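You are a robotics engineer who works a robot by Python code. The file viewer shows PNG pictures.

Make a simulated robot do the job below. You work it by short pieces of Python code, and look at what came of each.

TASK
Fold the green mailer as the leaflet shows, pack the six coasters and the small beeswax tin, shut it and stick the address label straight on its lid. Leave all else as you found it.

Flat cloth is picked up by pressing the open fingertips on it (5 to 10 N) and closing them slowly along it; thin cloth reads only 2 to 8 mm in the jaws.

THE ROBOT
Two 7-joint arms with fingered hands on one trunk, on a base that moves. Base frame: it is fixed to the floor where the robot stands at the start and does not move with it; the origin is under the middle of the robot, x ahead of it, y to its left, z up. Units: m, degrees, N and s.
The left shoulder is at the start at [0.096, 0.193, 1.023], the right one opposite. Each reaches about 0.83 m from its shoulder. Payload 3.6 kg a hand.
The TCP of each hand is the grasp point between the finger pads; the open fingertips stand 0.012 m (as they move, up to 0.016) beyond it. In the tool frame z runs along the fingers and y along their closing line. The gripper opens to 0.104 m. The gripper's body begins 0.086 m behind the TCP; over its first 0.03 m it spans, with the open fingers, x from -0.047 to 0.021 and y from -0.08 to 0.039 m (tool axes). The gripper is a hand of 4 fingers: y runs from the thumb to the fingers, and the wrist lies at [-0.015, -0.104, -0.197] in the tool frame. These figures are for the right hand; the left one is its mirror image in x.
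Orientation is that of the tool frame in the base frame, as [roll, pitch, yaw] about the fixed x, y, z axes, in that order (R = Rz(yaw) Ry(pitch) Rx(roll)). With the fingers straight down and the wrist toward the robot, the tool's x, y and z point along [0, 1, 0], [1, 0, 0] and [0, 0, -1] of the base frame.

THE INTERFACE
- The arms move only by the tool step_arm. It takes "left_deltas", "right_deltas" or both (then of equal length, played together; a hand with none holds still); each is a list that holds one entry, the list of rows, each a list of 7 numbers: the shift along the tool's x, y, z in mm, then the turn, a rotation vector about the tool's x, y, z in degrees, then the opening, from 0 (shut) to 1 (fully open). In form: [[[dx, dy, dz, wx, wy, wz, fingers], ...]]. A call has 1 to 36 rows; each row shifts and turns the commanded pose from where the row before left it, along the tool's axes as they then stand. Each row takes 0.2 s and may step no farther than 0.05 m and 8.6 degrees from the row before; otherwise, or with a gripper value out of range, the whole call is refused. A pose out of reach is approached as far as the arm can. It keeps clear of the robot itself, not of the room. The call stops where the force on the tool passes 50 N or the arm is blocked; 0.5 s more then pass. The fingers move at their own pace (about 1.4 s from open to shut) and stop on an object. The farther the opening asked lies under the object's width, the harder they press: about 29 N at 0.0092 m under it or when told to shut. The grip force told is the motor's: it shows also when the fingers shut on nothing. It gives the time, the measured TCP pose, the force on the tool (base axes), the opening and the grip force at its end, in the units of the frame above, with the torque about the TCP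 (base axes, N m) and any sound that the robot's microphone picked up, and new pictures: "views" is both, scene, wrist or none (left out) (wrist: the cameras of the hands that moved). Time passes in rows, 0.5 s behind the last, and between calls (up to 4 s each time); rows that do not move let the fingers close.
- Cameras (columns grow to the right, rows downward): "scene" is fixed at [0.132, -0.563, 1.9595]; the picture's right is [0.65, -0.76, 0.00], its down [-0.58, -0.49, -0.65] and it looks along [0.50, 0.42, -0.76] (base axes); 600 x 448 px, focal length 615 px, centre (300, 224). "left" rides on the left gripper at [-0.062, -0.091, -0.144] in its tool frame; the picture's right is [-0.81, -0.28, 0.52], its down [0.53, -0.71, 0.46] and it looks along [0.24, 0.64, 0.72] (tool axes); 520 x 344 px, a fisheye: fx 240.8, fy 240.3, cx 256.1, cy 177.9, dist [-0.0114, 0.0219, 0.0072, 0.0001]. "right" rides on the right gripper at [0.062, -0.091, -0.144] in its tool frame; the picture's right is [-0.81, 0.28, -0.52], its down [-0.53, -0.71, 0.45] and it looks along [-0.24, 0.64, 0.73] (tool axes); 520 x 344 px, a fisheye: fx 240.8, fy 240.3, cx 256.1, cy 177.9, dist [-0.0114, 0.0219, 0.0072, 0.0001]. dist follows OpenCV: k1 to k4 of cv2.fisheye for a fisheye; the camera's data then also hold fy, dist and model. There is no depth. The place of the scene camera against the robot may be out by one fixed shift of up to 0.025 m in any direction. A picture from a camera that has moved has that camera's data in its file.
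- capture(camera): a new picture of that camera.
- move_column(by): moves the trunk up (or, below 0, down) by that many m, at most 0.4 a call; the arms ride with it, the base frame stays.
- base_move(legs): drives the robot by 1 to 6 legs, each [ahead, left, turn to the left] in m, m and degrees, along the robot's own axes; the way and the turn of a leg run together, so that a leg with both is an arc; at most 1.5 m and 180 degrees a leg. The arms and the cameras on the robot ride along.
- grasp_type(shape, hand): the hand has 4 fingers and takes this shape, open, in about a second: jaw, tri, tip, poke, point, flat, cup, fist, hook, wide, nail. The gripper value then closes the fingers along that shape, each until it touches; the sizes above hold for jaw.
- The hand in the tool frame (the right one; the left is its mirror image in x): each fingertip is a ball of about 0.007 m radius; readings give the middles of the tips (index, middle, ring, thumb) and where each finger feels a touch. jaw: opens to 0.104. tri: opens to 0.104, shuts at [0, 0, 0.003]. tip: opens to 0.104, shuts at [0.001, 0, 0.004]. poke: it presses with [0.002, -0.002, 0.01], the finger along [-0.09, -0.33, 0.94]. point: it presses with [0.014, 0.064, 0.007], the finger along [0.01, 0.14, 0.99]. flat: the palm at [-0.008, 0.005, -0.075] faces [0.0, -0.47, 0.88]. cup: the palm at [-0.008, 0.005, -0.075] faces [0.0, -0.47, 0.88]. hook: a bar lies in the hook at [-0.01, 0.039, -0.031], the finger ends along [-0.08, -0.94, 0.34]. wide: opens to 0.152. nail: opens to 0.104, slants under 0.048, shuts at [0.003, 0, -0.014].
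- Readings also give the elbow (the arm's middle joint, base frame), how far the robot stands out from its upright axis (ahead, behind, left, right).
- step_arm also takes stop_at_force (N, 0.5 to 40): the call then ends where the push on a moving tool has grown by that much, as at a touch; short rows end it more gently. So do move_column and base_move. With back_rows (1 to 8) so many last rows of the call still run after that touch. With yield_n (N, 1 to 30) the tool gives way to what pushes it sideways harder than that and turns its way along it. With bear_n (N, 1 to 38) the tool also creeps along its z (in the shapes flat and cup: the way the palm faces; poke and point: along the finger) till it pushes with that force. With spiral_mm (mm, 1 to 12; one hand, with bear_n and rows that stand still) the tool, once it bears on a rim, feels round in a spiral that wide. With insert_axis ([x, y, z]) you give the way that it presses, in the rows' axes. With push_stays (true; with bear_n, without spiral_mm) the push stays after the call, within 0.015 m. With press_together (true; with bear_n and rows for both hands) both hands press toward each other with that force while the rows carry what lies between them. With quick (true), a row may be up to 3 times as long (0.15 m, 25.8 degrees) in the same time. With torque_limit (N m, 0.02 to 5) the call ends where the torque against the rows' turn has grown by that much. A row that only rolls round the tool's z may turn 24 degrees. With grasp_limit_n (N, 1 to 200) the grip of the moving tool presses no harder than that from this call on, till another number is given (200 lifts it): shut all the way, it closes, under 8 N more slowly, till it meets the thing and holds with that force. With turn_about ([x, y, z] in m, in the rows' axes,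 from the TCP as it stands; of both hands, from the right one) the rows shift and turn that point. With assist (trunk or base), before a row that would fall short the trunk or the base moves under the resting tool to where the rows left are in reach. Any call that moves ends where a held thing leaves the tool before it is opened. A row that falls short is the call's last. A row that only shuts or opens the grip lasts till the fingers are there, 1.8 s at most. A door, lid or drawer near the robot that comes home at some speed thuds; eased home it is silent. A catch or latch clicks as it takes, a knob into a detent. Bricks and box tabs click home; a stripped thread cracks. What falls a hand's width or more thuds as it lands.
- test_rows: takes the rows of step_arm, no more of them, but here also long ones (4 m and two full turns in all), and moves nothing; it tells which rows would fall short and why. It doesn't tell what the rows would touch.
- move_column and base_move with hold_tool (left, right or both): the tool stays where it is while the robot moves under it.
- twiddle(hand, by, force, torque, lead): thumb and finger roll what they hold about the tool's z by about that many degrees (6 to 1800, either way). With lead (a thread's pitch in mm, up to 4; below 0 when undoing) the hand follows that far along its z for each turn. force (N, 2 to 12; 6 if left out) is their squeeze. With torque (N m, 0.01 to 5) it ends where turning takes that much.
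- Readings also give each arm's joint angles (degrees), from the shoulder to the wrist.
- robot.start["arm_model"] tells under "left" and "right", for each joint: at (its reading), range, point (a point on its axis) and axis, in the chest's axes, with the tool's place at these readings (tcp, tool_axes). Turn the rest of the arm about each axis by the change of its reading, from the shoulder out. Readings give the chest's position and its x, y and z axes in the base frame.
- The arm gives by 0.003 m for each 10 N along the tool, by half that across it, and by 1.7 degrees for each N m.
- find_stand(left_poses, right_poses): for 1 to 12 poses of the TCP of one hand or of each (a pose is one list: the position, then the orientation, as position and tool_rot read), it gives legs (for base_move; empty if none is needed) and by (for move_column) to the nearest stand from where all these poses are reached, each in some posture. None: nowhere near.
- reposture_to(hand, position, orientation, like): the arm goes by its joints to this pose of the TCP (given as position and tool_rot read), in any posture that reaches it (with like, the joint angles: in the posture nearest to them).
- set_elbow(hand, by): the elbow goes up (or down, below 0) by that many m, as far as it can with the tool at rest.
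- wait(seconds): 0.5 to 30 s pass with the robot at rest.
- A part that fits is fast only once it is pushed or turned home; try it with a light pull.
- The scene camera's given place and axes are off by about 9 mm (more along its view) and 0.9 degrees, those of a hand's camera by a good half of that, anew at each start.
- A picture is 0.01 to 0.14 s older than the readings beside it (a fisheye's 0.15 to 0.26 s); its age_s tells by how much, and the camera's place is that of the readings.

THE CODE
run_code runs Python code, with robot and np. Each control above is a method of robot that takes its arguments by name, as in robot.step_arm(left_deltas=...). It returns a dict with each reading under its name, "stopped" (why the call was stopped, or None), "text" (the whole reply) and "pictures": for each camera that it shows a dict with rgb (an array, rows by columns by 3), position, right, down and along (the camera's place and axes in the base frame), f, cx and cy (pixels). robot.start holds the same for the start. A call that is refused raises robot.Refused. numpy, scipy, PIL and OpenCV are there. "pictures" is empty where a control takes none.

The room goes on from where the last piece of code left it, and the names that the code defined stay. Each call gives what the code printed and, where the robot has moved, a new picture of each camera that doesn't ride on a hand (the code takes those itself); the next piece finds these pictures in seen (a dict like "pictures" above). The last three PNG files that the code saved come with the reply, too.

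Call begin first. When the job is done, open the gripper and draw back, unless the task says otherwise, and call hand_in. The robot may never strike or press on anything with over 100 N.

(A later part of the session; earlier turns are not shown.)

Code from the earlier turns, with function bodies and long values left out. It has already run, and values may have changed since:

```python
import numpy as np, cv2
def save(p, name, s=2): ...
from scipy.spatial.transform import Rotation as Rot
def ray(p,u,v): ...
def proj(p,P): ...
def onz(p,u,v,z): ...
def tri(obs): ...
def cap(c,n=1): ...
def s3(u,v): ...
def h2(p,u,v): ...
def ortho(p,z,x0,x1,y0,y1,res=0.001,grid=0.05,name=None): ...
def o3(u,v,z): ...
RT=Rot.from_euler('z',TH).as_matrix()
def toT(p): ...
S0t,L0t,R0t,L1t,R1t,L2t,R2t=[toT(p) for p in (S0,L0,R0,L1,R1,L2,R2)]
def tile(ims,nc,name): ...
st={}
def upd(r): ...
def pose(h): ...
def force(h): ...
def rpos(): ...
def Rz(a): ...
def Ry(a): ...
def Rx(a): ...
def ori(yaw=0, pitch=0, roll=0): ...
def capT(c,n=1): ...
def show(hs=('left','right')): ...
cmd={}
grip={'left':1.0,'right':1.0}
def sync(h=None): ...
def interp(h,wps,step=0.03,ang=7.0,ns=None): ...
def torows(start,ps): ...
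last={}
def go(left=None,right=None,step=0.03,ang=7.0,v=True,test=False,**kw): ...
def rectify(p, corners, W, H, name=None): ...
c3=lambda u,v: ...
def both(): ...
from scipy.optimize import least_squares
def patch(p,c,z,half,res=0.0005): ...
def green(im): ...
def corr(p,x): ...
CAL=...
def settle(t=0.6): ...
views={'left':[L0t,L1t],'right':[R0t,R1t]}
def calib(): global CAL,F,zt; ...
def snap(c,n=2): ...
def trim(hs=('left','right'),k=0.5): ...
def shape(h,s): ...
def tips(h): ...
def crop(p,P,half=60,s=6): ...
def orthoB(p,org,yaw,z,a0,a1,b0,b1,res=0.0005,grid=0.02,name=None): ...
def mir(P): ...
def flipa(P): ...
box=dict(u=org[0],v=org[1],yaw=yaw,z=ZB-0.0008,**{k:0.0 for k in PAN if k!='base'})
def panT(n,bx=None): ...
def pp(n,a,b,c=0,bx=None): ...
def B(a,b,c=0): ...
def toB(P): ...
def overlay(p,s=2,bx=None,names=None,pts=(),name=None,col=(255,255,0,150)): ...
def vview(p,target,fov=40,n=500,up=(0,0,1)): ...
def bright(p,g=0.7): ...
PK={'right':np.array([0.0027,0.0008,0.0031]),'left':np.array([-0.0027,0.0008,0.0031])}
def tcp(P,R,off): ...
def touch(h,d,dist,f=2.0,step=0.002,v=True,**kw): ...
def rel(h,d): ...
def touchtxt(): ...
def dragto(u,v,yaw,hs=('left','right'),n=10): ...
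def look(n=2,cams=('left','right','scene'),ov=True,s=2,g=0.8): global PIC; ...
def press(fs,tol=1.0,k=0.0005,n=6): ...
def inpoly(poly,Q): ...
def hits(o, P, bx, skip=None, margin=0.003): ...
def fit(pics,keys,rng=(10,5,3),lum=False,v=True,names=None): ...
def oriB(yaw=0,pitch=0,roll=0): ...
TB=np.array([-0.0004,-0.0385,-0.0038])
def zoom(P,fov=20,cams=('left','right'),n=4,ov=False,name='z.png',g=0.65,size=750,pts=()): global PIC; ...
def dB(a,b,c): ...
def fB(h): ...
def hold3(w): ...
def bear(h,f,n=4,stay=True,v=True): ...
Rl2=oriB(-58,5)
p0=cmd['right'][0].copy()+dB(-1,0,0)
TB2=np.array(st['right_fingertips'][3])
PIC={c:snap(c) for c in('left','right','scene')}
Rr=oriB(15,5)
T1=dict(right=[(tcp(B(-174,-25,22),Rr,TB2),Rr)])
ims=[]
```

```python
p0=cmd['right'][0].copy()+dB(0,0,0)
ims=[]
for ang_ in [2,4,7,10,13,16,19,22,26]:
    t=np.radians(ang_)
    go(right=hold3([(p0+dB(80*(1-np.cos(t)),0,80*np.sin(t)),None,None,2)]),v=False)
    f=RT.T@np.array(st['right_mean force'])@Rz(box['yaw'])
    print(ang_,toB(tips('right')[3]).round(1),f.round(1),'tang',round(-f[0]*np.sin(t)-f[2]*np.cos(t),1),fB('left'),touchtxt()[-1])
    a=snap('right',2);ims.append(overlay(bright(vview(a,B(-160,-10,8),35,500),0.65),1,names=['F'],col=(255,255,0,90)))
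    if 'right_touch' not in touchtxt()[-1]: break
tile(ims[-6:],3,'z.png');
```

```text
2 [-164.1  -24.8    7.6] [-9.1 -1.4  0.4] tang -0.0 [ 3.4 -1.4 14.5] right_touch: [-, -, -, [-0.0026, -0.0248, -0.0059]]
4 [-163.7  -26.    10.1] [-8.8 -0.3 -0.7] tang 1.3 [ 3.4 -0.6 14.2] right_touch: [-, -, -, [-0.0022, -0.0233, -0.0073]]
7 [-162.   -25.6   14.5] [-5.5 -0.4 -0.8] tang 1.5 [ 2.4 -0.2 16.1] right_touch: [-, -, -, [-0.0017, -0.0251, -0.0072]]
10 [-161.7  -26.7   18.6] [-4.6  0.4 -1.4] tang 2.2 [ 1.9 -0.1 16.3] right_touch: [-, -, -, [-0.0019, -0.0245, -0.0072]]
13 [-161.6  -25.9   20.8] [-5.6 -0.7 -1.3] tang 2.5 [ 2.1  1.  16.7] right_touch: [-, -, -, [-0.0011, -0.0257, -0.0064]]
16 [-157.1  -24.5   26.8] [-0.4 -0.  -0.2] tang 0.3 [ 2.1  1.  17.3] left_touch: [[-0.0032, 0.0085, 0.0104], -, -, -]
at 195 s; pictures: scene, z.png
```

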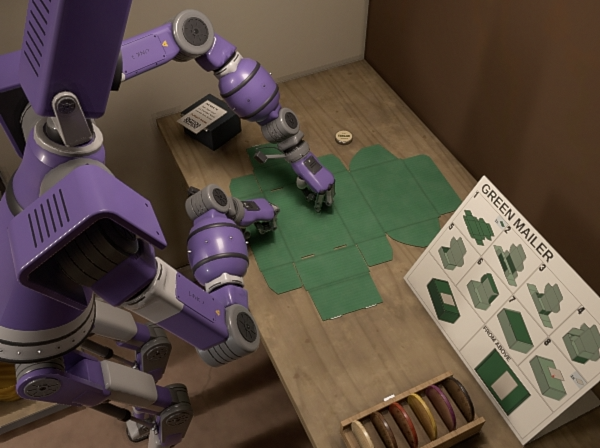

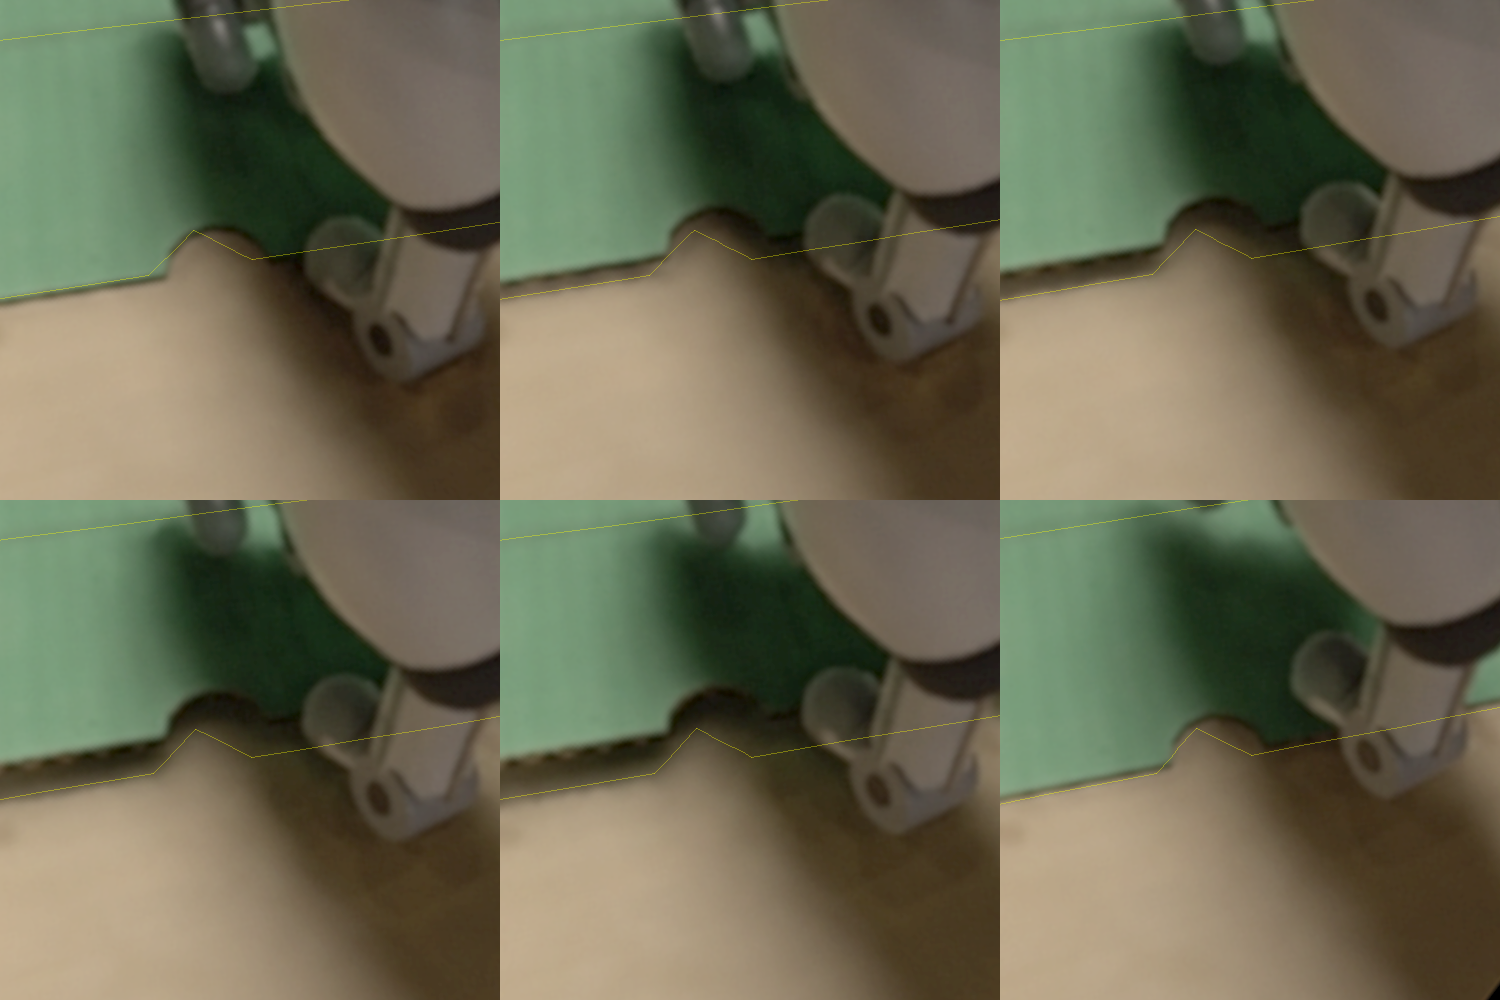

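```python
def mF(h):
    return RT.T@np.array(st.get(h+'_mean force',st[h+'_wrist_force']))@Rz(box['yaw'])
go(right=rel('right',dB(-22,0,0)),v=False);trim(['right'])
go(left=rel('left',[0,0,0.02]),v=False);sync('left')
settle();PIC={c:snap(c) for c in('left','right','scene')};fit(PIC,['u','v','yaw'],rng=(6,3))
Rl2=oriB(-58,8)
go(left=[(tcp(B(30,-8,16),Rl2,PK['left']),Rl2)]);trim(['left'])
go(left=rel('left',[0,0,-0.005]),v=False)
bear('left',28)
Rr=oriB(15,8)
go(right=[(tcp(B(-172,-20,14),Rr,TB2),Rr)],v=False)
touch('right',[0,0,-1],0.025,2.0,v=False);press({'right':2},tol=0.8)
def pushto(h,d,f,maxd=0.02,k=0.0004):
    d=np.asarray(d,float);d/=np.linalg.norm(d);tot=0
    for i in range(14):
        cur=-(mF(h)@d)
        if cur>f-1 or tot>maxd: break
        s=min(0.003,(f-cur)*k);tot+=s
        go(**{h:hold3(rel(h,dB(*(d*s*1000))))},v=False)
    print('push',round(tot*1000,1),mF(h).round(1))
pushto('right',[1,0,0],11)
print(toB(tips('right')[3]).round(1),fB('left'),touchtxt())
p0=cmd['right'][0].copy();R0_=cmd['right'][1]
def arcF(a0,a1,pre0,pre1,n):
    W=[]
    for k in range(1,n+1):
        t=np.radians(a0+(a1-a0)*k/n);pre=pre0+(pre1-pre0)*k/n
        # p0 holds about 5 mm of preload along a
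        W.append((p0+dB(81-5-(81-5-pre)*np.cos(t),0,(81-5-pre)*np.sin(t)+1.5*min(1,np.degrees(t)/10)),None))
    return W
for a0,a1,q0,q1 in[(0,12,0,1),(12,24,1,2.5),(24,36,2.5,3),(36,48,3,3)]:
    go(right=arcF(a0,a1,q0,q1,4),v=False);f=fB('right');t=np.radians(a1)
    print(a1,toB(tips('right')[3]).round(1),f,'N',round(-f[0]*np.cos(t)+f[2]*np.sin(t),1),'tang',round(-f[0]*np.sin(t)-f[2]*np.cos(t),1),fB('left'),touchtxt()[-1])
    if 'right_touch' not in touchtxt()[-1]: break
look(cams=('left','right'));
```

```text
fit {'u': 0.7807, 'v': 0.4534, 'yaw': -4.6} n 214 med 0.31 {}
left p [0.8142 0.4463 0.8205] z [ 0.07 -0.12 -0.99] y [ 0.46 -0.88  0.14] F [-0.1 -0.3  0.4] w 0.0 gf 0.0 elb [0.61 0.69 1.21] q [ 114   24 -140   78   24   12   70]
  err left [2.3854 0.9883 0.5415] 0.2
bear left [-0.7 -4.4 28.2] None [34.5 -6.3 11.5]
{'right': (array([-0.6, -0.4,  2.6]), np.float64(0.7967), np.float64(0.797))} ['left_touch: [[-0.0054, 0.0041, 0.0102], -, -, -]', 'right_touch: [-, -, -, [-0.0038, -0.0319, -0.0075]]']
push 14.2 [-10.   -1.2   4.2]
[-163.4  -18.3    6.3] [-3.4  2.6 28.3] ['left_touch: [[-0.004, 0.0073, 0.0103], -, -, -]', 'right_touch: [-, -, -, [-0.0017, -0.0274, -0.0065]]']
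12 [-160.4  -19.2   21.2] [-9.7 -0.8 -1.3] N 9.2 tang 3.3 [-2.6  3.2 28.1] right_touch: [-, -, -, [-0.0019, -0.0245, -0.0053]]
24 [-148.3  -18.5   37.4] [-0.4  0.3 -0.4] N 0.2 tang 0.5 [-2.   2.3 30.2] left_touch: [[-0.004, 0.0089, 0.0109], -, -, -]
at 214 s; pictures: scene, left.png, right.png
```

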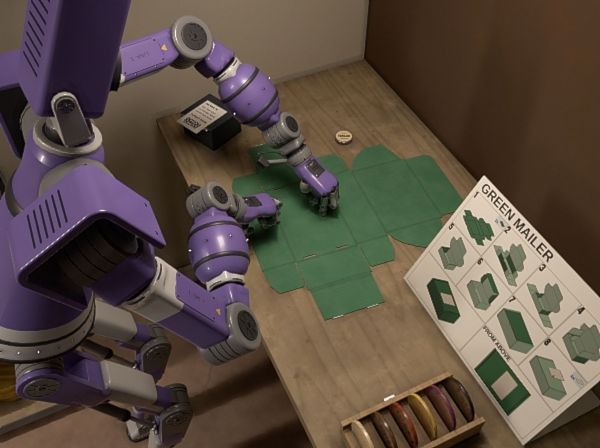

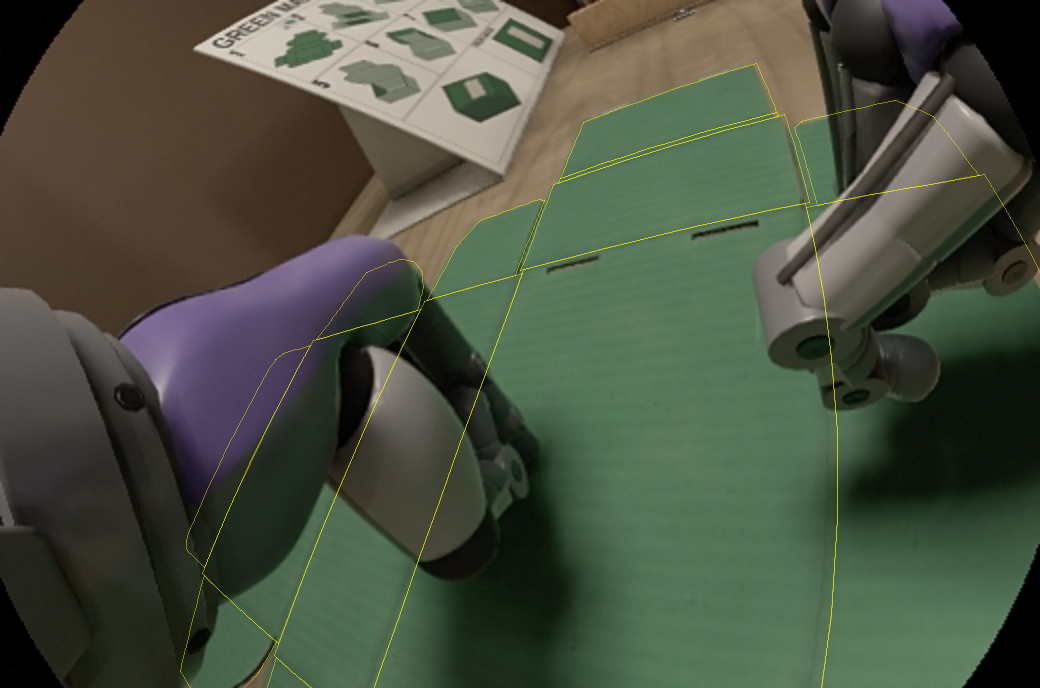

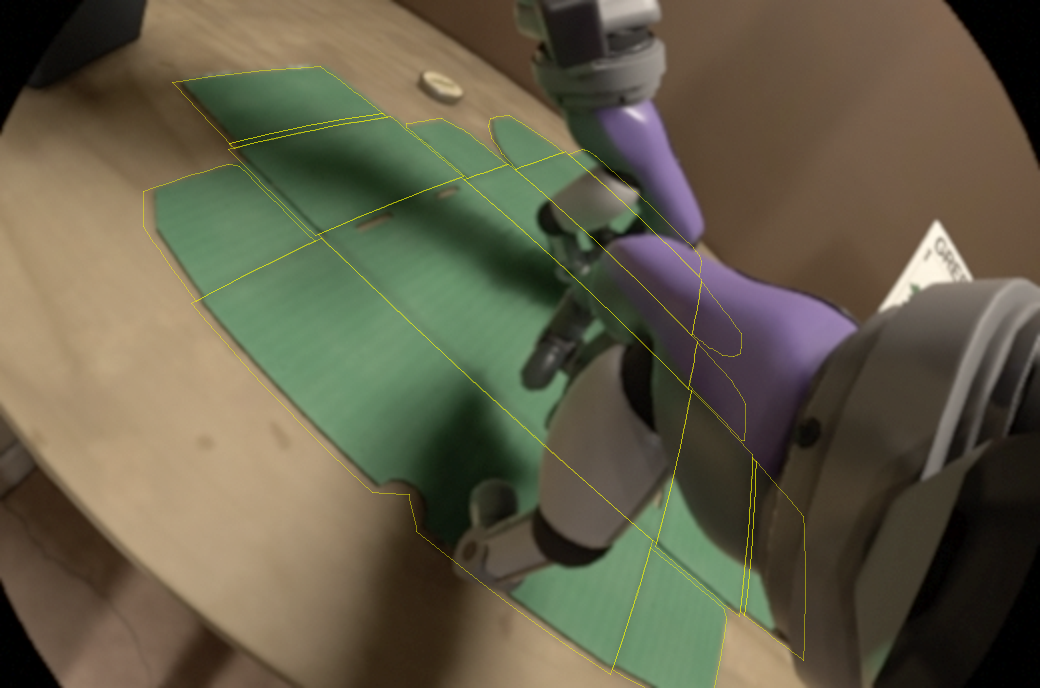

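```python
go(right=rel('right',[0,0,0.05]),left=rel('left',[0,0,0.07]),v=False);sync()
shape('right','poke')
settle();PIC={c:snap(c) for c in('left','right','scene')};fit(PIC,['u','v','yaw'],rng=(6,3))
Sc=corr(S0t,CAL['scene'])
tile([ortho(Sc,0.8005,0.5,0.9,0.6,1.05,0.0007,grid=0.02),ortho(corr(views['right'][1],CAL['right']),0.8005,0.5,0.9,0.6,1.05,0.0007,grid=0.02),
      ortho(PIC['right'],0.8005,0.5,0.9,0.3,0.75,0.0007,grid=0.02),ortho(corr(L2t,CAL['left']),0.8005,0.5,0.9,-0.25,0.2,0.0007,grid=0.02)],2,'o.png')
R1c=corr(R1t,CAL['right'])
for n,a,b in[('top front',s3(600,402),h2(R1c,165,77)),('top far',s3(630,282),h2(R1c,188,29)),('top right',s3(718,335),h2(R1c,234,52)),('bottom near',s3(641,450),h2(R1c,186,106))]:
    print(n,tri([(Sc,*a[1:]),b]))
```

```text
fit {'u': 0.7852, 'v': 0.4521, 'yaw': -4.8} n 200 med 0.29 {}
top front (array([0.6229, 0.7951, 0.8566]), [np.float64(0.0030413756622633555), np.float64(0.0030413756622632666)])
top far (array([0.7016, 0.9319, 0.8644]), [np.float64(9.582533622687665e-07), np.float64(9.582533620379134e-07)])
top right (array([0.7439, 0.8099, 0.8779]), [np.float64(0.0004638239480927814), np.float64(0.00046382394809263433)])
bottom near (array([0.6453, 0.7528, 0.8246]), [np.float64(0.0002636679918848839), np.float64(0.00026366799188496276)])
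at 218 s; pictures: scene, o.png
```

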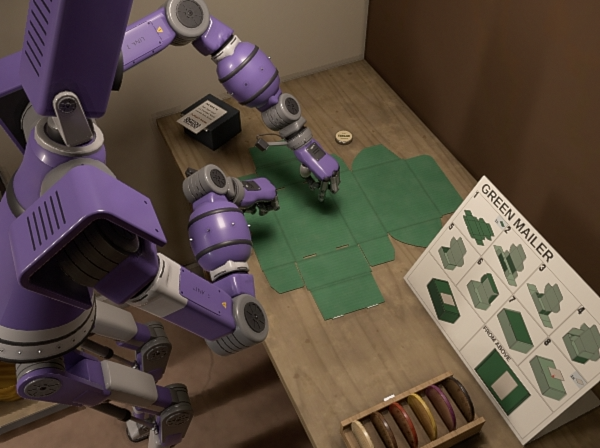

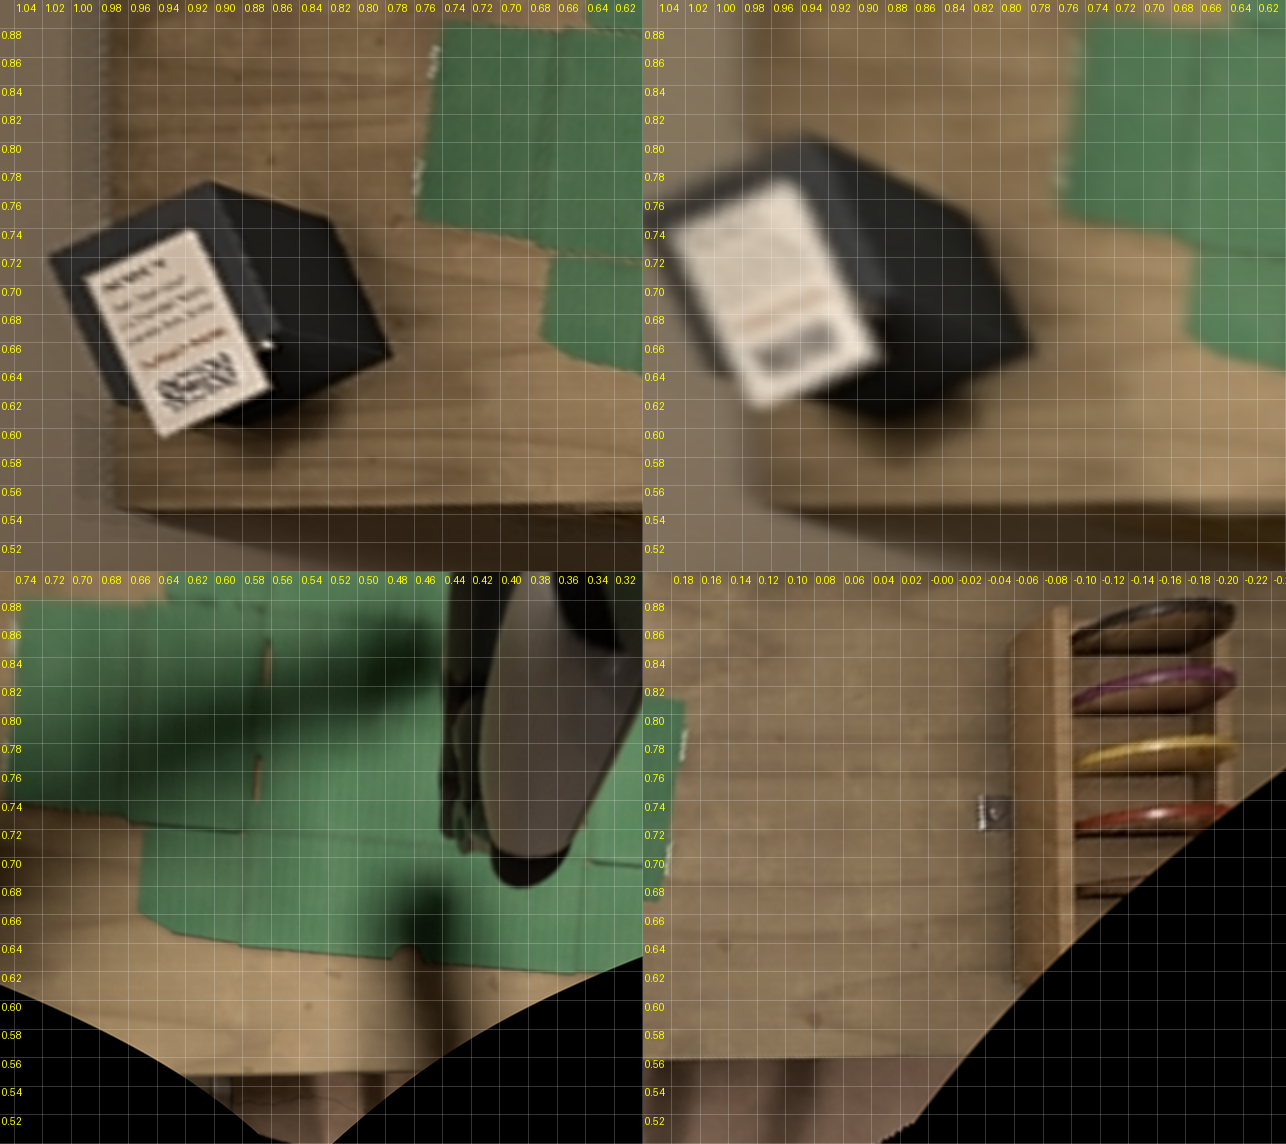

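```python
Rl,Rr=oriB(-15,-5),oriB(12,-5)
T1=dict(left=[(tcp(B(60,150,70),Rl,PK['left']),Rl),(tcp(B(92,206,25),Rl,PK['left']),Rl)],right=[(tcp(B(20,-150,70),Rr,PK['right']),Rr),(tcp(B(90,-212,25),Rr,PK['right']),Rr)])
r=go(**T1,test=True)
if 'every row' in r['text']:
    go(**T1);trim()
    for h in['left','right']: touch(h,[0,0,-1],0.03,2.0,v=False)
    press({'left':3,'right':3})
    print(toB(tips('left')[0]),toB(tips('right')[0]))
    look();
```

```text
every row is in reach
left fingertips at the last pose, as now bent (base frame): [[1.083, 0.222, 0.826], [1.092, 0.23, 0.876], [1.101, 0.243, 0.884], [1.082, 0.219, 0.87]]
right fingertips at the last pose, as now bent (base frame): [[0.875, -0.143, 0.826], [0.872, -0.154, 0.876], [0.866, -0.168, 0.884], [0.878, -0.139, 0.87]]
left p [0.8947 0.6534 0.8287] z [-0.09  0.03 -1.  ] y [ 0.94 -0.34 -0.09] F [ 0.9 -0.3 -0.3] w 0.0 gf 0.1 elb [0.53 0.69 1.02] q [  64   21  -14   60 -145   68  160]
right p [0.855  0.2315 0.8285] z [-0.09 -0.01 -1.  ] y [ 0.99  0.13 -0.09] F [-0.5  1.9 -0.3] w 0.0 gf 0.1 elb [0.52 0.06 1.04] q [ 67  31 -51  81  35 -65  31]
  err right [-2.0939  0.8819 -0.6579] 0.2
{'left': (array([ 0.2, -0.1,  3.6]), np.float64(0.812), np.float64(0.8091)), 'right': (array([-0. , -0.2,  3.3]), np.float64(0.8124), np.float64(0.8104))} ['left_touch: [[-0.0033, 0.006, 0.0124], -, -, -]', 'right_touch: [[0.0046, 0.0056, 0.0123], -, -, -]']
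[ 94.7236 206.5556   6.1833] [  90.6965 -211.2655    6.9731]
at 235 s; pictures: scene, left.png, right.png, scene.png
```

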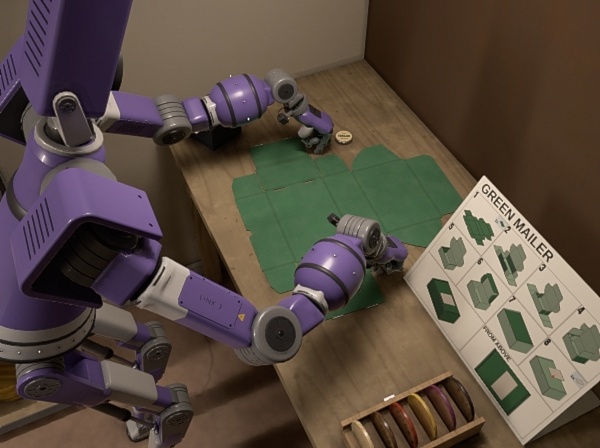

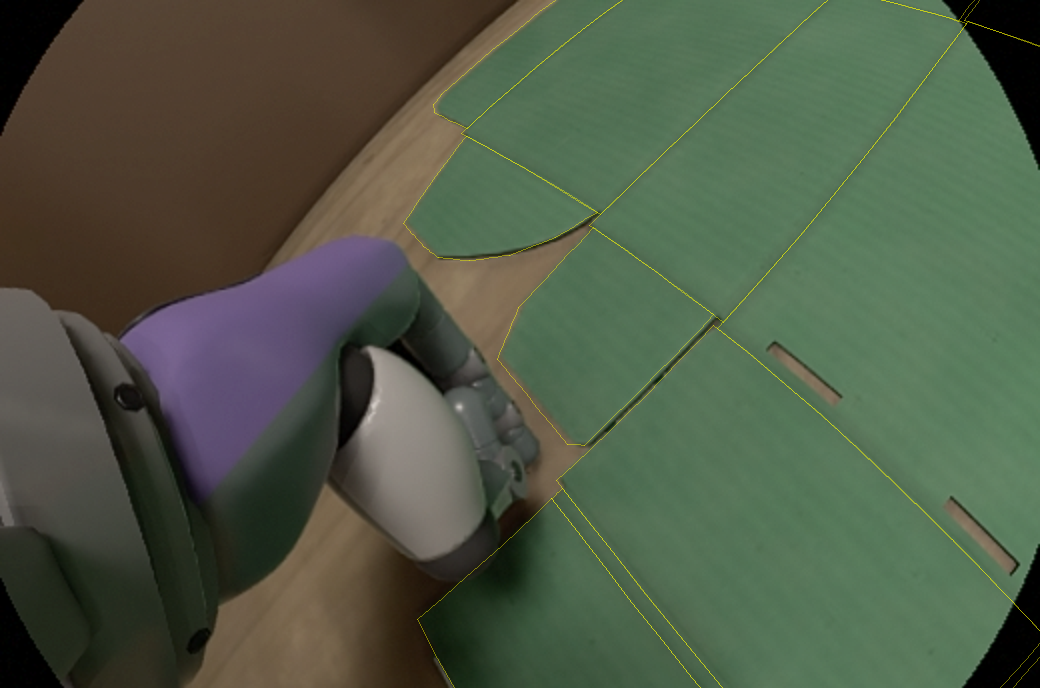

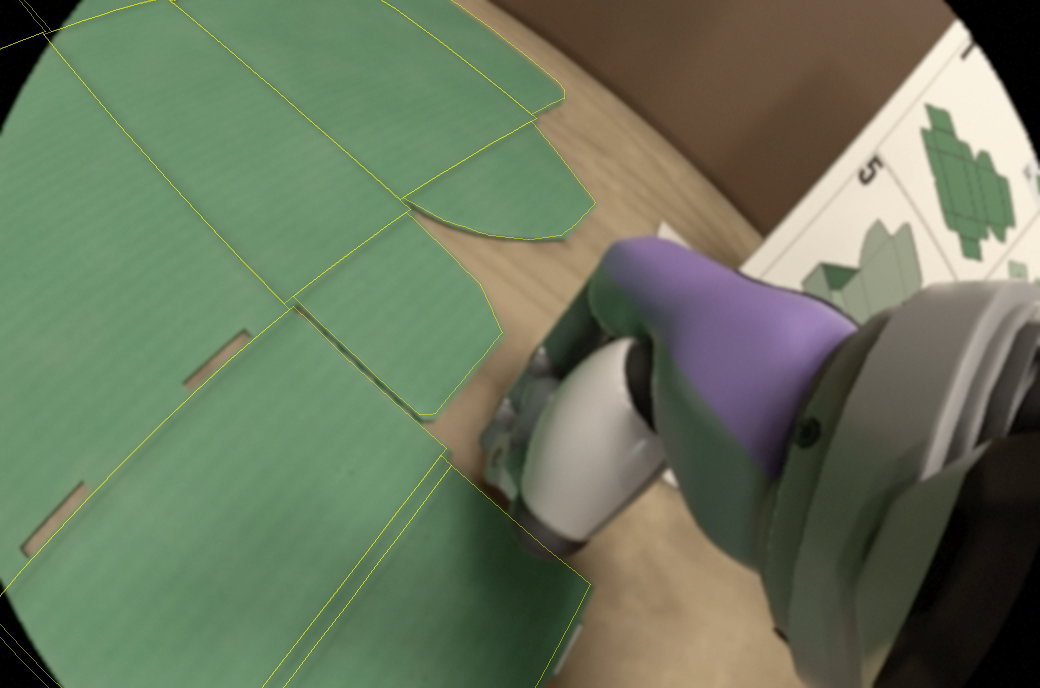

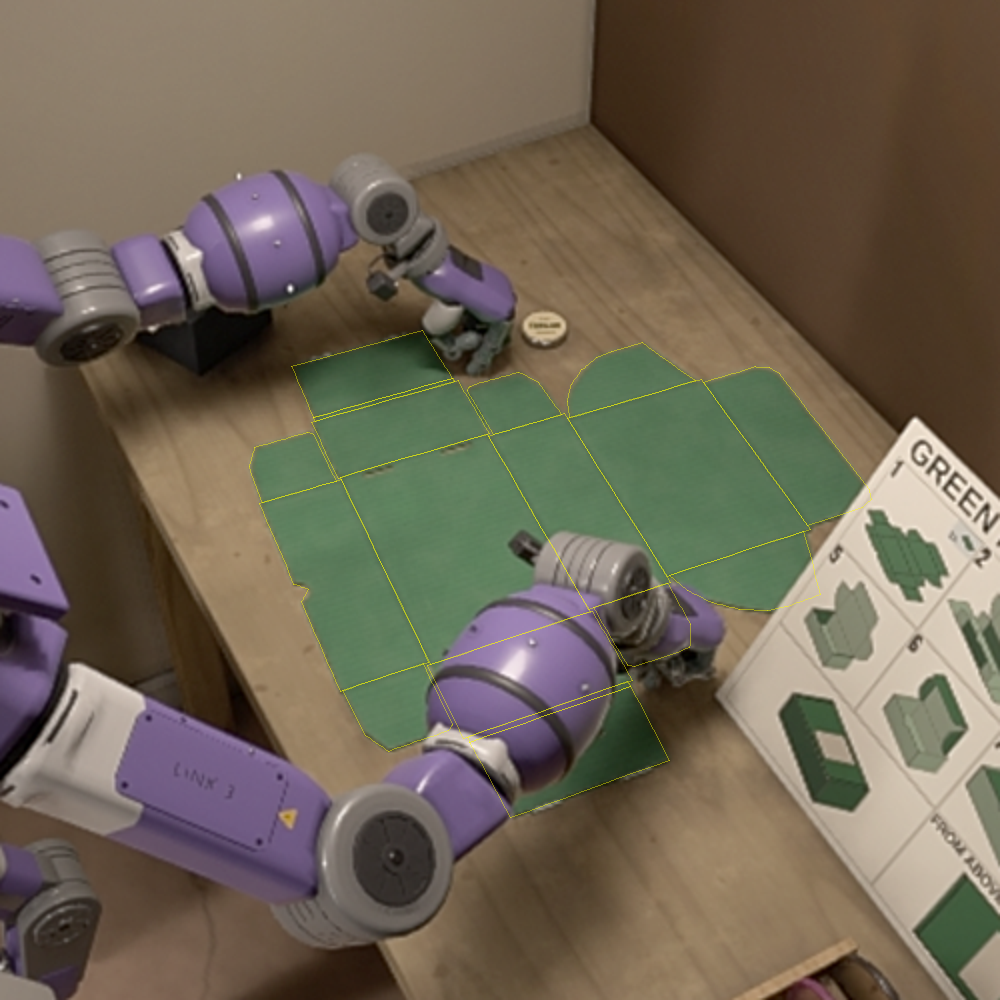

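```python
go(left=rel('left',dB(-14,-10,0)),right=rel('right',dB(-14,0,0)),step=0.004)
dragto(0.735,0.436,-2.3,n=12)
settle();PIC={c:snap(c) for c in('left','right','scene')};fit(PIC,['u','v','yaw'],rng=(25,12,6,3))
print(toB(tips('left')[0]),toB(tips('right')[0]))
look(cams=('scene',));
```

```text
left p [0.8801 0.644  0.8104] z [-0.09  0.03 -1.  ] y [ 0.94 -0.34 -0.09] F [ 0.4 -1.  -0.4] w 0.0 gf 0.1 elb [0.52 0.69 1.01] q [  60   21  -14   63 -145   67  161]
right p [0.8432 0.2335 0.8124] z [-0.08 -0.01 -1.  ] y [ 0.99  0.13 -0.09] F [1.8 0.1 2.8] w 0.0 gf 0.0 elb [0.51 0.05 1.03] q [ 64  32 -51  83  33 -64  33]
  err left [-2.1897 -0.2543  1.3   ] 0.1
  err right [0.4435 0.2613 2.05  ] 0.1
left p [0.823  0.6329 0.8124] z [-0.08  0.03 -1.  ] y [ 0.95 -0.3  -0.09] F [0.  0.4 4.1] w 0.0 gf 0.1 elb [0.46 0.7  0.97] q [  47   24  -12   84 -148   72  171]
right p [0.8023 0.2193 0.8119] z [-0.08 -0.01 -1.  ] y [ 0.98  0.17 -0.08] F [ 0.6 -0.7  1. ] w 0.0 gf 0.1 elb [0.48 0.02 1.03] q [ 59  39 -50  94  34 -64  34]
  err left [-0.591   0.7066  3.3   ] 0.4
  err right [ 0.3425 -0.4522  1.55  ] 0.2
fit {'u': 0.736, 'v': 0.4389, 'yaw': -2.9} n 167 med 0.29 {}
[ 77.2312 196.408    8.8028] [  76.6017 -214.0937    7.5521]
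at 241 s; pictures: scene, scene.png
```

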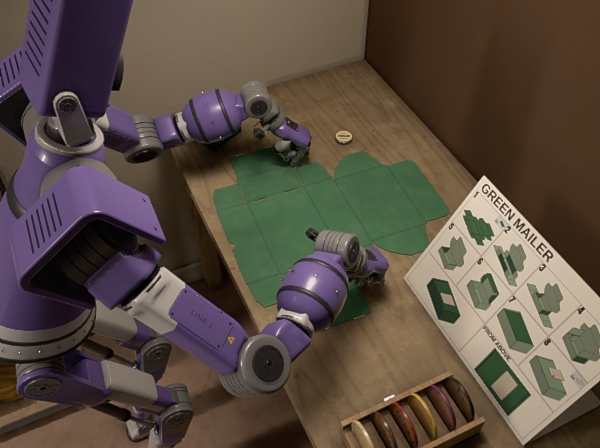

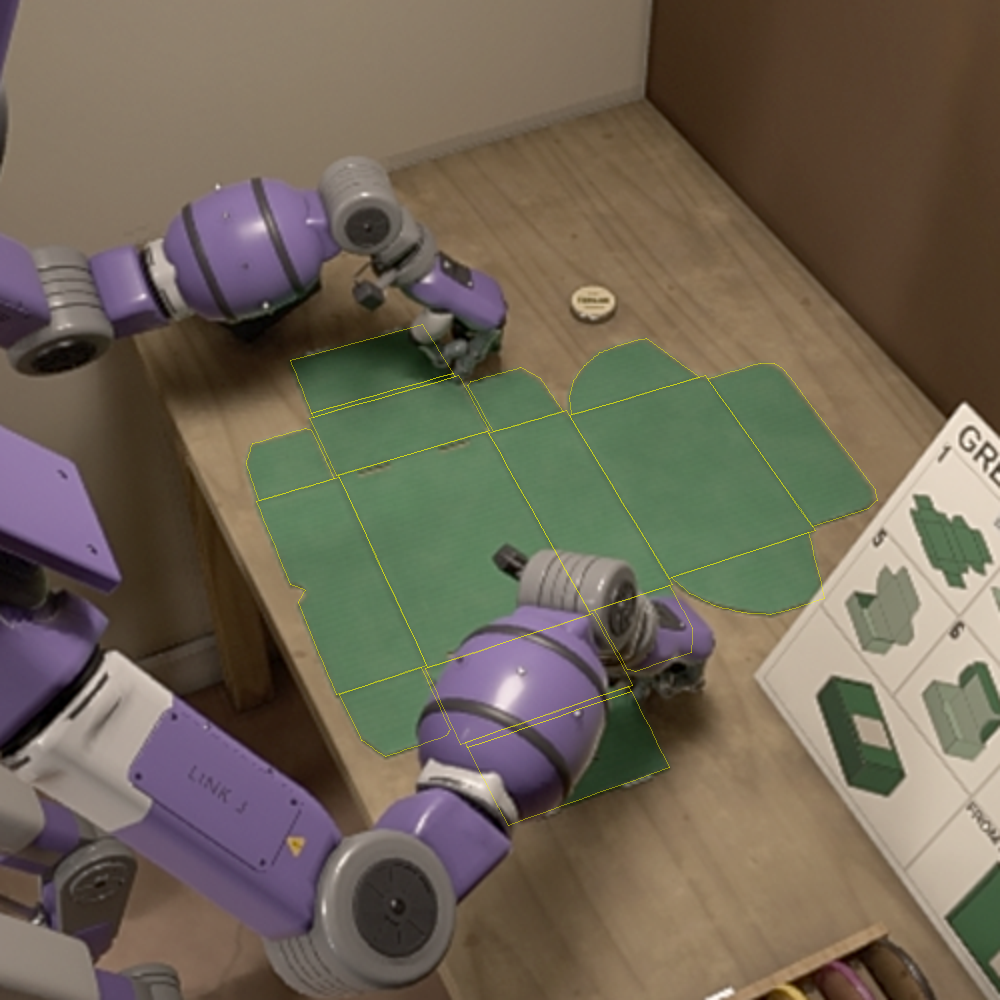

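```python
AM=robot.start['arm_model']
def chest():
    return RT.T@np.array(st['chest position']),RT.T@np.array(st['chest axes']).T
def fk(h,q,ch=None):
    m=AM[h];R=np.eye(3);t=np.zeros(3);pts=[]
    for i in range(7):
        P=np.array(m['point'][i]);pts.append(R@P+t)
        ax=np.array(m['axis'][i]);Ri=Rot.from_rotvec(ax/np.linalg.norm(ax)*np.radians(q[i]-m['at'][i])).as_matrix()
        t=t+R@(P-Ri@P);R=R@Ri
    c,C=ch or chest()
    return c+C@(R@np.array(m['tcp'])+t),C@R@np.array(m['tool_axes']).T,np.array(pts)@C.T+c
for h in['left','right']:
    p,R,pts=fk(h,st[h+'_joint angles']);print(p-pose(h)[0],np.degrees(Rot.from_matrix(R.T@pose(h)[1]).magnitude()),pts.round(3))
def ik(h,p,R,q0,elbow=None,ch=None,w=0.002):
    rg=np.array(AM[h]['range']);ch=ch or chest()
    def res(q):
        a,A,pts=fk(h,q,ch)
        o=[(a-p)*1000,np.degrees(Rot.from_matrix(A.T@R).as_rotvec())*3,(q-q0)*w]
        if elbow is not None: o.append((pts[3]-elbow)*10)
        return np.concatenate(o)
    s=least_squares(res,np.clip(q0,rg[:,0]+3.1,rg[:,1]-3.1),bounds=(rg[:,0]+3,rg[:,1]-3))
    return s.x,np.linalg.norm(s.fun[:6]),fk(h,s.x,ch)[2]
QN=np.array([65,45,-60,105,30,-55,40.])
def repost(h,p,R,like=None):
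    pb=RT@p;e=Rot.from_matrix(RT@R).as_euler('xyz',degrees=True)
    kw={} if like is None else dict(like=[float(x) for x in like])
    r=upd(robot.reposture_to(hand=h,position=[float(x) for x in pb],orientation=[float(x) for x in e],**kw));last['r']=r;settle();sync(h);show([h])
print(ik('left',cmd['left'][0]+[0,-0.03,0.15],cmd['left'][1],QN))
```

```text
[-0.0003 -0.0004  0.0004] 0.09666108177098807 [[0.314 0.516 1.224]
 [0.314 0.584 1.224]
 [0.35  0.622 1.146]
 [0.46  0.704 0.973]
 [0.556 0.702 0.97 ]
 [0.744 0.673 1.017]
 [0.772 0.665 0.97 ]]
[-0.002  -0.0006 -0.0018] 0.11913796650380884 [[0.315 0.267 1.224]
 [0.315 0.199 1.224]
 [0.358 0.14  1.165]
 [0.481 0.022 1.027]
 [0.567 0.063 1.01 ]
 [0.717 0.189 1.015]
 [0.746 0.194 0.969]]
(array([ 79.3051,  48.4831, -53.5834,  97.495 ,  57.4541, -72.8636,  23.125 ]), np.float64(9.786095705873282e-05), array([[0.3144, 0.5162, 1.2241],
       [0.3144, 0.5842, 1.2241],
       [0.3661, 0.6543, 1.1899],
       [0.5109, 0.8024, 1.1149],
       [0.5994, 0.7644, 1.1242],
       [0.7464, 0.6418, 1.1652],
       [0.774 , 0.6333, 1.1184]]))
at 241 s; pictures: none, as the robot has not moved
```

```python
go(left=rel('left',[0.003,0.003,0.03]),v=False)
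go(left=[([0.80,0.58,1.02],oriB(-30,0))])
q0=np.array(st['left_joint angles']);q1,e,pts=ik('left',np.array([0.80,0.58,1.02]),oriB(-20,0),QN)
print(q1)
for t in np.linspace(0,1,7):
    p,R,pts=fk('left',q0+(q1-q0)*t);print(p.round(2),pts[3].round(2),pts[6].round(2))
```

```text
left p [0.7972 0.5812 1.0207] z [-0. -0. -1.] y [ 0.84 -0.54  0.  ] F [-1.6  0.9  0.6] w 0.0 gf 0.1 elb [0.52 0.71 1.02] q [  61   25   -9  106 -134  101  173]
  err left [-2.7561  1.2463  0.7   ] 0.3
[ 81.9001  52.4645 -50.7536 108.4745  61.3377 -74.449   24.0794]
[0.8  0.58 1.02] [0.51 0.71 1.02] [0.74 0.63 1.17]
[0.8  0.47 1.11] [0.52 0.73 1.04] [0.74 0.59 1.21]
[0.78 0.41 1.23] [0.52 0.75 1.06] [0.73 0.58 1.24]
[0.82 0.44 1.32] [0.52 0.77 1.08] [0.74 0.58 1.26]
[0.89 0.5  1.29] [0.52 0.79 1.1 ] [0.76 0.6  1.25]
[0.91 0.54 1.15] [0.51 0.8  1.11] [0.76 0.61 1.22]
[0.8  0.58 1.02] [0.5  0.82 1.13] [0.74 0.62 1.17]
at 244 s; pictures: scene
```

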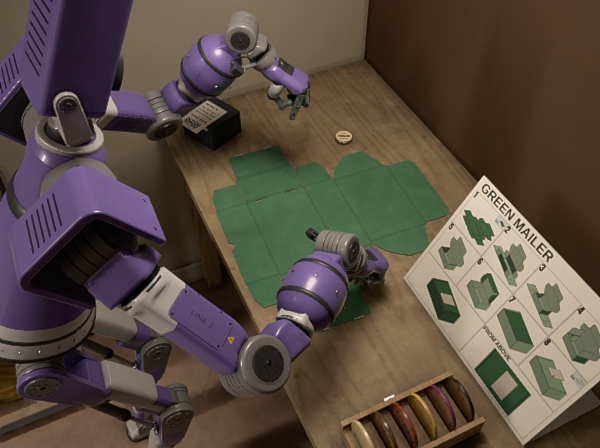

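```python
try:
    repost('left',np.array([0.80,0.58,1.02]),oriB(-20,0),like=q1)
except robot.Refused as e: print('refused',e)
```

```text
left p [0.7999 0.5799 1.0196] z [-0. -0. -1.] y [ 0.92 -0.39 -0.  ] F [-0.9 -0.2  0.6] w 0.0 gf 0.0 elb [0.5  0.82 1.13] q [ 81  52 -49 109  61 -75  24]
at 249 s; pictures: scene
```

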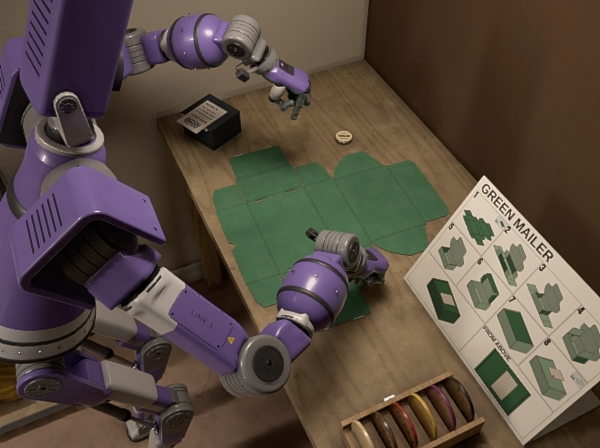

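```python
Rl=oriB(-18,-5)
T1=dict(left=[(tcp(B(90,206,25),Rl,PK['left']),Rl)])
go(**T1);trim(['left'])
touch('left',[0,0,-1],0.03,2.0,v=False)
sync('right')
press({'left':3,'right':3})
l=toB(tips('left')[0]);r_=toB(tips('right')[0]);print(l,r_)
go(left=rel('left',dB(77.2-l[0],196.4-l[1],0)),right=rel('right',dB(76.6-r_[0],0,0)),step=0.004)
dragto(0.675,0.42,0.3,n=14)
settle();PIC={c:snap(c) for c in('left','right','scene')};fit(PIC,['u','v','yaw'],rng=(25,12,6,3))
go(left=rel('left',[0.004,0.004,0.04]),right=rel('right',[0.004,0,0.04]),v=False)
look(cams=('scene',));
```

```text
left p [0.8355 0.6423 0.8291] z [-0.08  0.03 -1.  ] y [ 0.93 -0.36 -0.09] F [ 0.2 -0.   0.1] w 0.0 gf 0.1 elb [0.49 0.79 1.07] q [ 67  46 -53  81  57 -54   6]
{'left': (array([-0.4, -0.8,  3.7]), np.float64(0.811), np.float64(0.8098)), 'right': (array([-0.5,  0.9,  3.5]), np.float64(0.8111), np.float64(0.8099))} ['left_touch: [[-0.0047, 0.004, 0.0108], -, -, -]', 'right_touch: [[0.0049, 0.003, 0.0109], -, -, -]']
[ 90.0399 207.0626   7.1789] [  78.9526 -211.5748    7.2803]
left p [0.8266 0.6334 0.8121] z [-0.07  0.03 -1.  ] y [ 0.93 -0.36 -0.08] F [ 0.9 -0.6  2.6] w 0.0 gf 0.0 elb [0.48 0.79 1.07] q [ 65  46 -55  82  55 -52   9]
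right p [0.8005 0.2201 0.8123] z [-0.08 -0.01 -1.  ] y [ 0.98  0.17 -0.08] F [1.4 0.3 3.7] w 0.0 gf 0.1 elb [0.48 0.02 1.03] q [ 58  39 -50  94  34 -64  34]
  err left [2.6626 1.1663 2.35  ] 0.4
  err right [0.3545 0.4004 2.4   ] 0.2
left p [0.7535 0.6178 0.8122] z [-0.08  0.03 -1.  ] y [ 0.95 -0.3  -0.08] F [2.2 0.1 4.6] w 0.0 gf 0.1 elb [0.44 0.82 1.06] q [ 56  54 -54 103  43 -54  27]
right p [0.7495 0.2042 0.8096] z [-0.08 -0.01 -1.  ] y [ 0.97  0.22 -0.08] F [1.5 0.3 1.9] w 0.0 gf 0.0 elb [ 0.45 -0.01  1.03] q [ 52  47 -49 105  34 -62  35]
  err left [ 1.3814 -0.2363  2.45  ] 0.5
  err right [-1.8171 -0.5337 -0.3   ] 0.3
fit {'u': 0.6737, 'v': 0.4232, 'yaw': -0.4} n 160 med 0.49 {}
at 264 s; pictures: scene, scene.png
```

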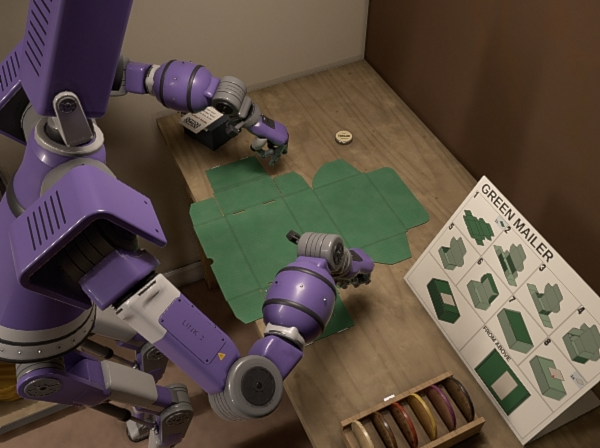

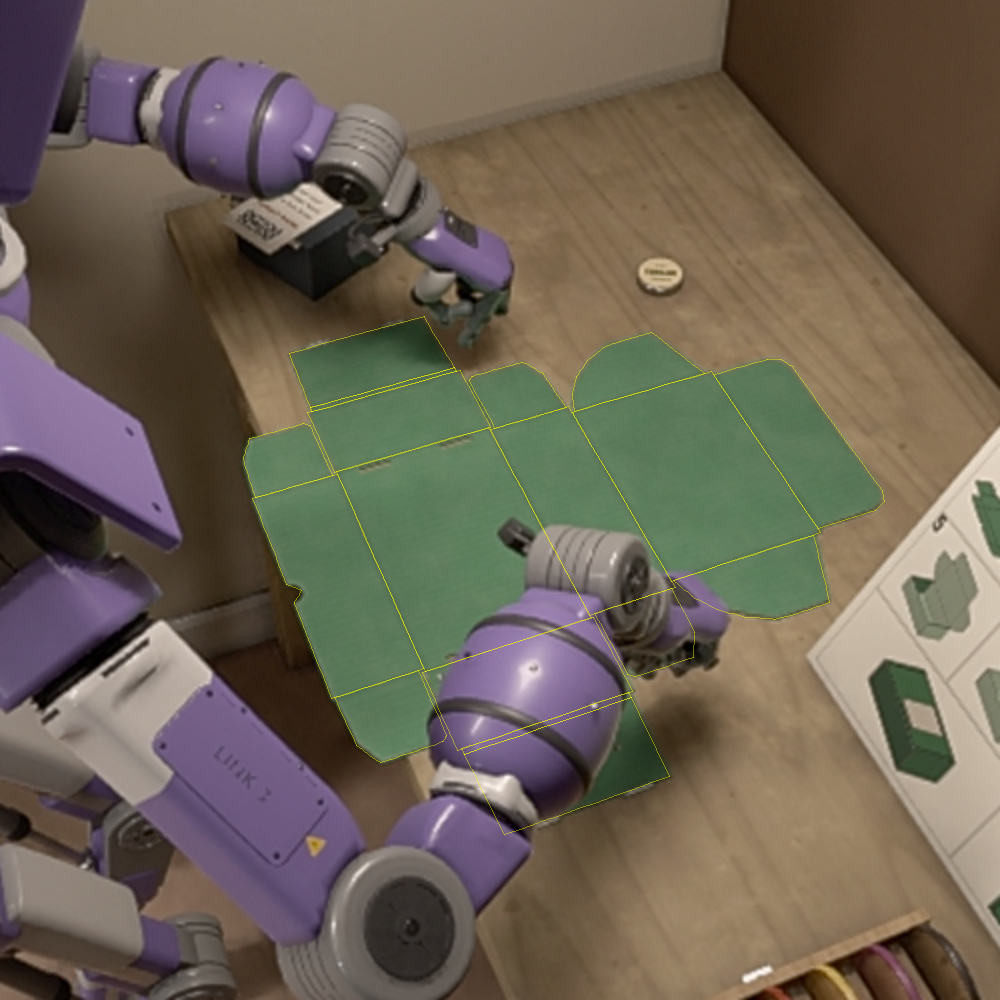

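```python
print(onz(Sc,100,404,0),onz(Sc,90,407,0),onz(Sc,80,330,0))
go(left=rel('left',[0.0,-0.03,0.06]),right=rel('right',[0.0,0.03,0.06]),v=False)
r=upd(robot.base_move(legs=[[-0.06,-0.03,0]]));settle();sync();print(rpos(),r['stopped'],st['stands out']);show()
shape('right','nail');go(right=[(None,None,0.5)],v=False);print(st['right_fingertips'])
```

```text
[0.1062 0.6251 0.    ] [0.0737 0.6284 0.    ] [0.1023 0.9362 0.    ]
(array([0.2029, 0.3608]), np.float64(0.0)) None [0.551, 0.26, 0.511, 0.475]
left p [0.6965 0.5634 0.9087] z [-0.08  0.03 -1.  ] y [ 0.95 -0.3  -0.09] F [ 0.1  0.4 -0.2] w 0.0 gf 0.1 elb [0.4  0.8  1.09] q [ 66  55 -51 113  49 -69  31]
right p [0.6946 0.2062 0.9086] z [-0.08 -0.02 -1.  ] y [ 0.97  0.23 -0.08] F [ 0.  -0.1  0.5] w 0.0 gf 0.0 elb [ 0.42 -0.04  1.06] q [ 61  45 -46 114  40 -79  38]
[[0.0005, 0.032, -0.0091], [-0.0088, -0.0039, -0.0477], [-0.0248, -0.0071, -0.0562], [0.0002, -0.032, -0.0107]]
at 269 s; pictures: scene
```

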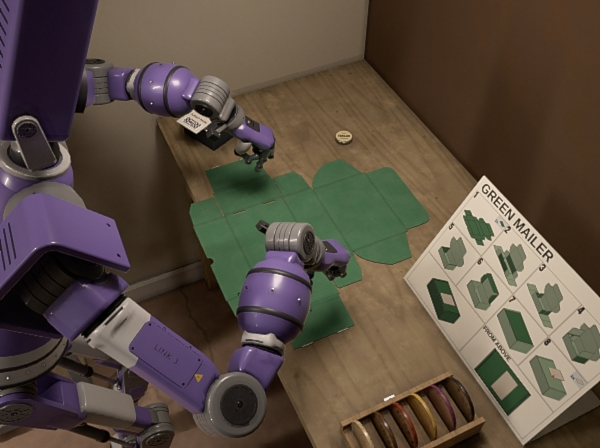

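```python
TB3=np.array([0.0002,-0.032,-0.0107])
def wallpt(n,ang,a,b,c):
    bx=dict(box);bx[n]=ang;return pp(n,a,b,c,bx)
def fpath(phi,r=None):
    r=r if r is not None else np.interp(phi,[0,30,80],[72,72,66])
    R=oriB(20,np.interp(phi,[0,120],[35,-12]))
    return (tcp(wallpt('F',phi,-76-r,-50,-9.5),R,TB3),R)
Rl=oriB(-50,0)
R=oriB(20,35)
pre=[(tcp(B(-185,-50,60),R,TB3),R),(tcp(B(-180,-50,-13),R,TB3),R),(tcp(B(-148,-50,-13),R,TB3),R)]
T1=dict(left=[(tcp(B(10,50,40),Rl,PK['left']),Rl)])
r1=go(**T1,test=True)
r2=go(right=pre+[fpath(a) for a in range(0,121,12)],test=True,step=0.05,ang=8.5)
```

```text
every row is in reach
left fingertips at the last pose, as now bent (base frame): [[0.819, 0.148, 0.842], [0.829, 0.155, 0.892], [0.844, 0.162, 0.9], [0.815, 0.15, 0.886]]
every row is in reach
right fingertips at the last pose, as now bent (base frame): [[0.784, 0.076, 0.849], [0.756, 0.069, 0.894], [0.754, 0.053, 0.903], [0.722, 0.081, 0.864]]
at 269 s; pictures: scene
```

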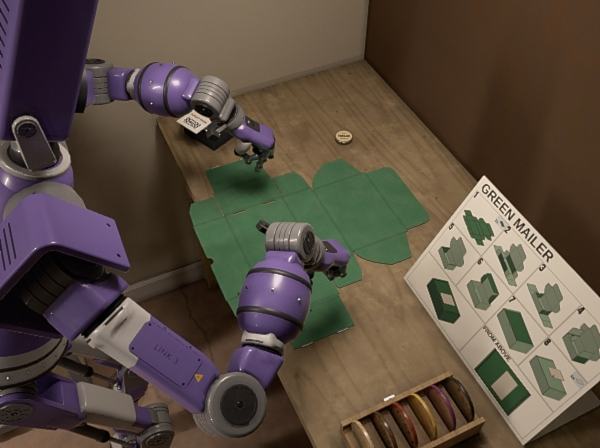

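```python
go(right=pre[:1]);trim(['right'])
go(**T1);trim(['left'])
settle();PIC={c:snap(c) for c in('left','right','scene')};fit(PIC,['u','v','yaw'],rng=(6,3))
go(left=[(tcp(B(10,50,13),Rl,PK['left']),Rl)],v=False)
bear('left',22)
go(right=pre[1:],step=0.015);print(touchtxt())
look();
```

```text
right p [0.5182 0.3864 0.8701] z [ 0.54  0.19 -0.82] y [0.77 0.27 0.57] F [-0.9 -0.5 -0.1] w 0.0518 gf 0.0 elb [0.26 0.03 0.95] q [ 21  32 -70 132 -54 -62  66]
  err right [-0.7139  1.3606 -0.4895] 0.2
left p [0.6852 0.4752 0.8444] z [ 0.  0. -1.] y [ 0.64 -0.77 -0.  ] F [-0.8 -0.1 -0.2] w 0.0 gf 0.0 elb [0.41 0.76 1.06] q [ 64  46 -59 104  59 -53  -3]
fit {'u': 0.6734, 'v': 0.4237, 'yaw': -0.1} n 244 med 0.5 {}
bear left [ 0.6 -4.5 19.5] None [11.3 52.7 11.9]
right p [0.5571 0.3838 0.7988] z [ 0.54  0.19 -0.82] y [0.77 0.27 0.57] F [-0.5 -1.1  0.1] w 0.0518 gf 0.0 elb [0.27 0.03 0.94] q [ 24  30 -68 115 -57 -52  79]
  err right [ 1.1704 -1.0113  1.2105] 0.3
['left_touch: [[-0.0047, 0.0039, 0.0099], -, -, -]']
at 279 s; pictures: scene, left.png, right.png, scene.png
```

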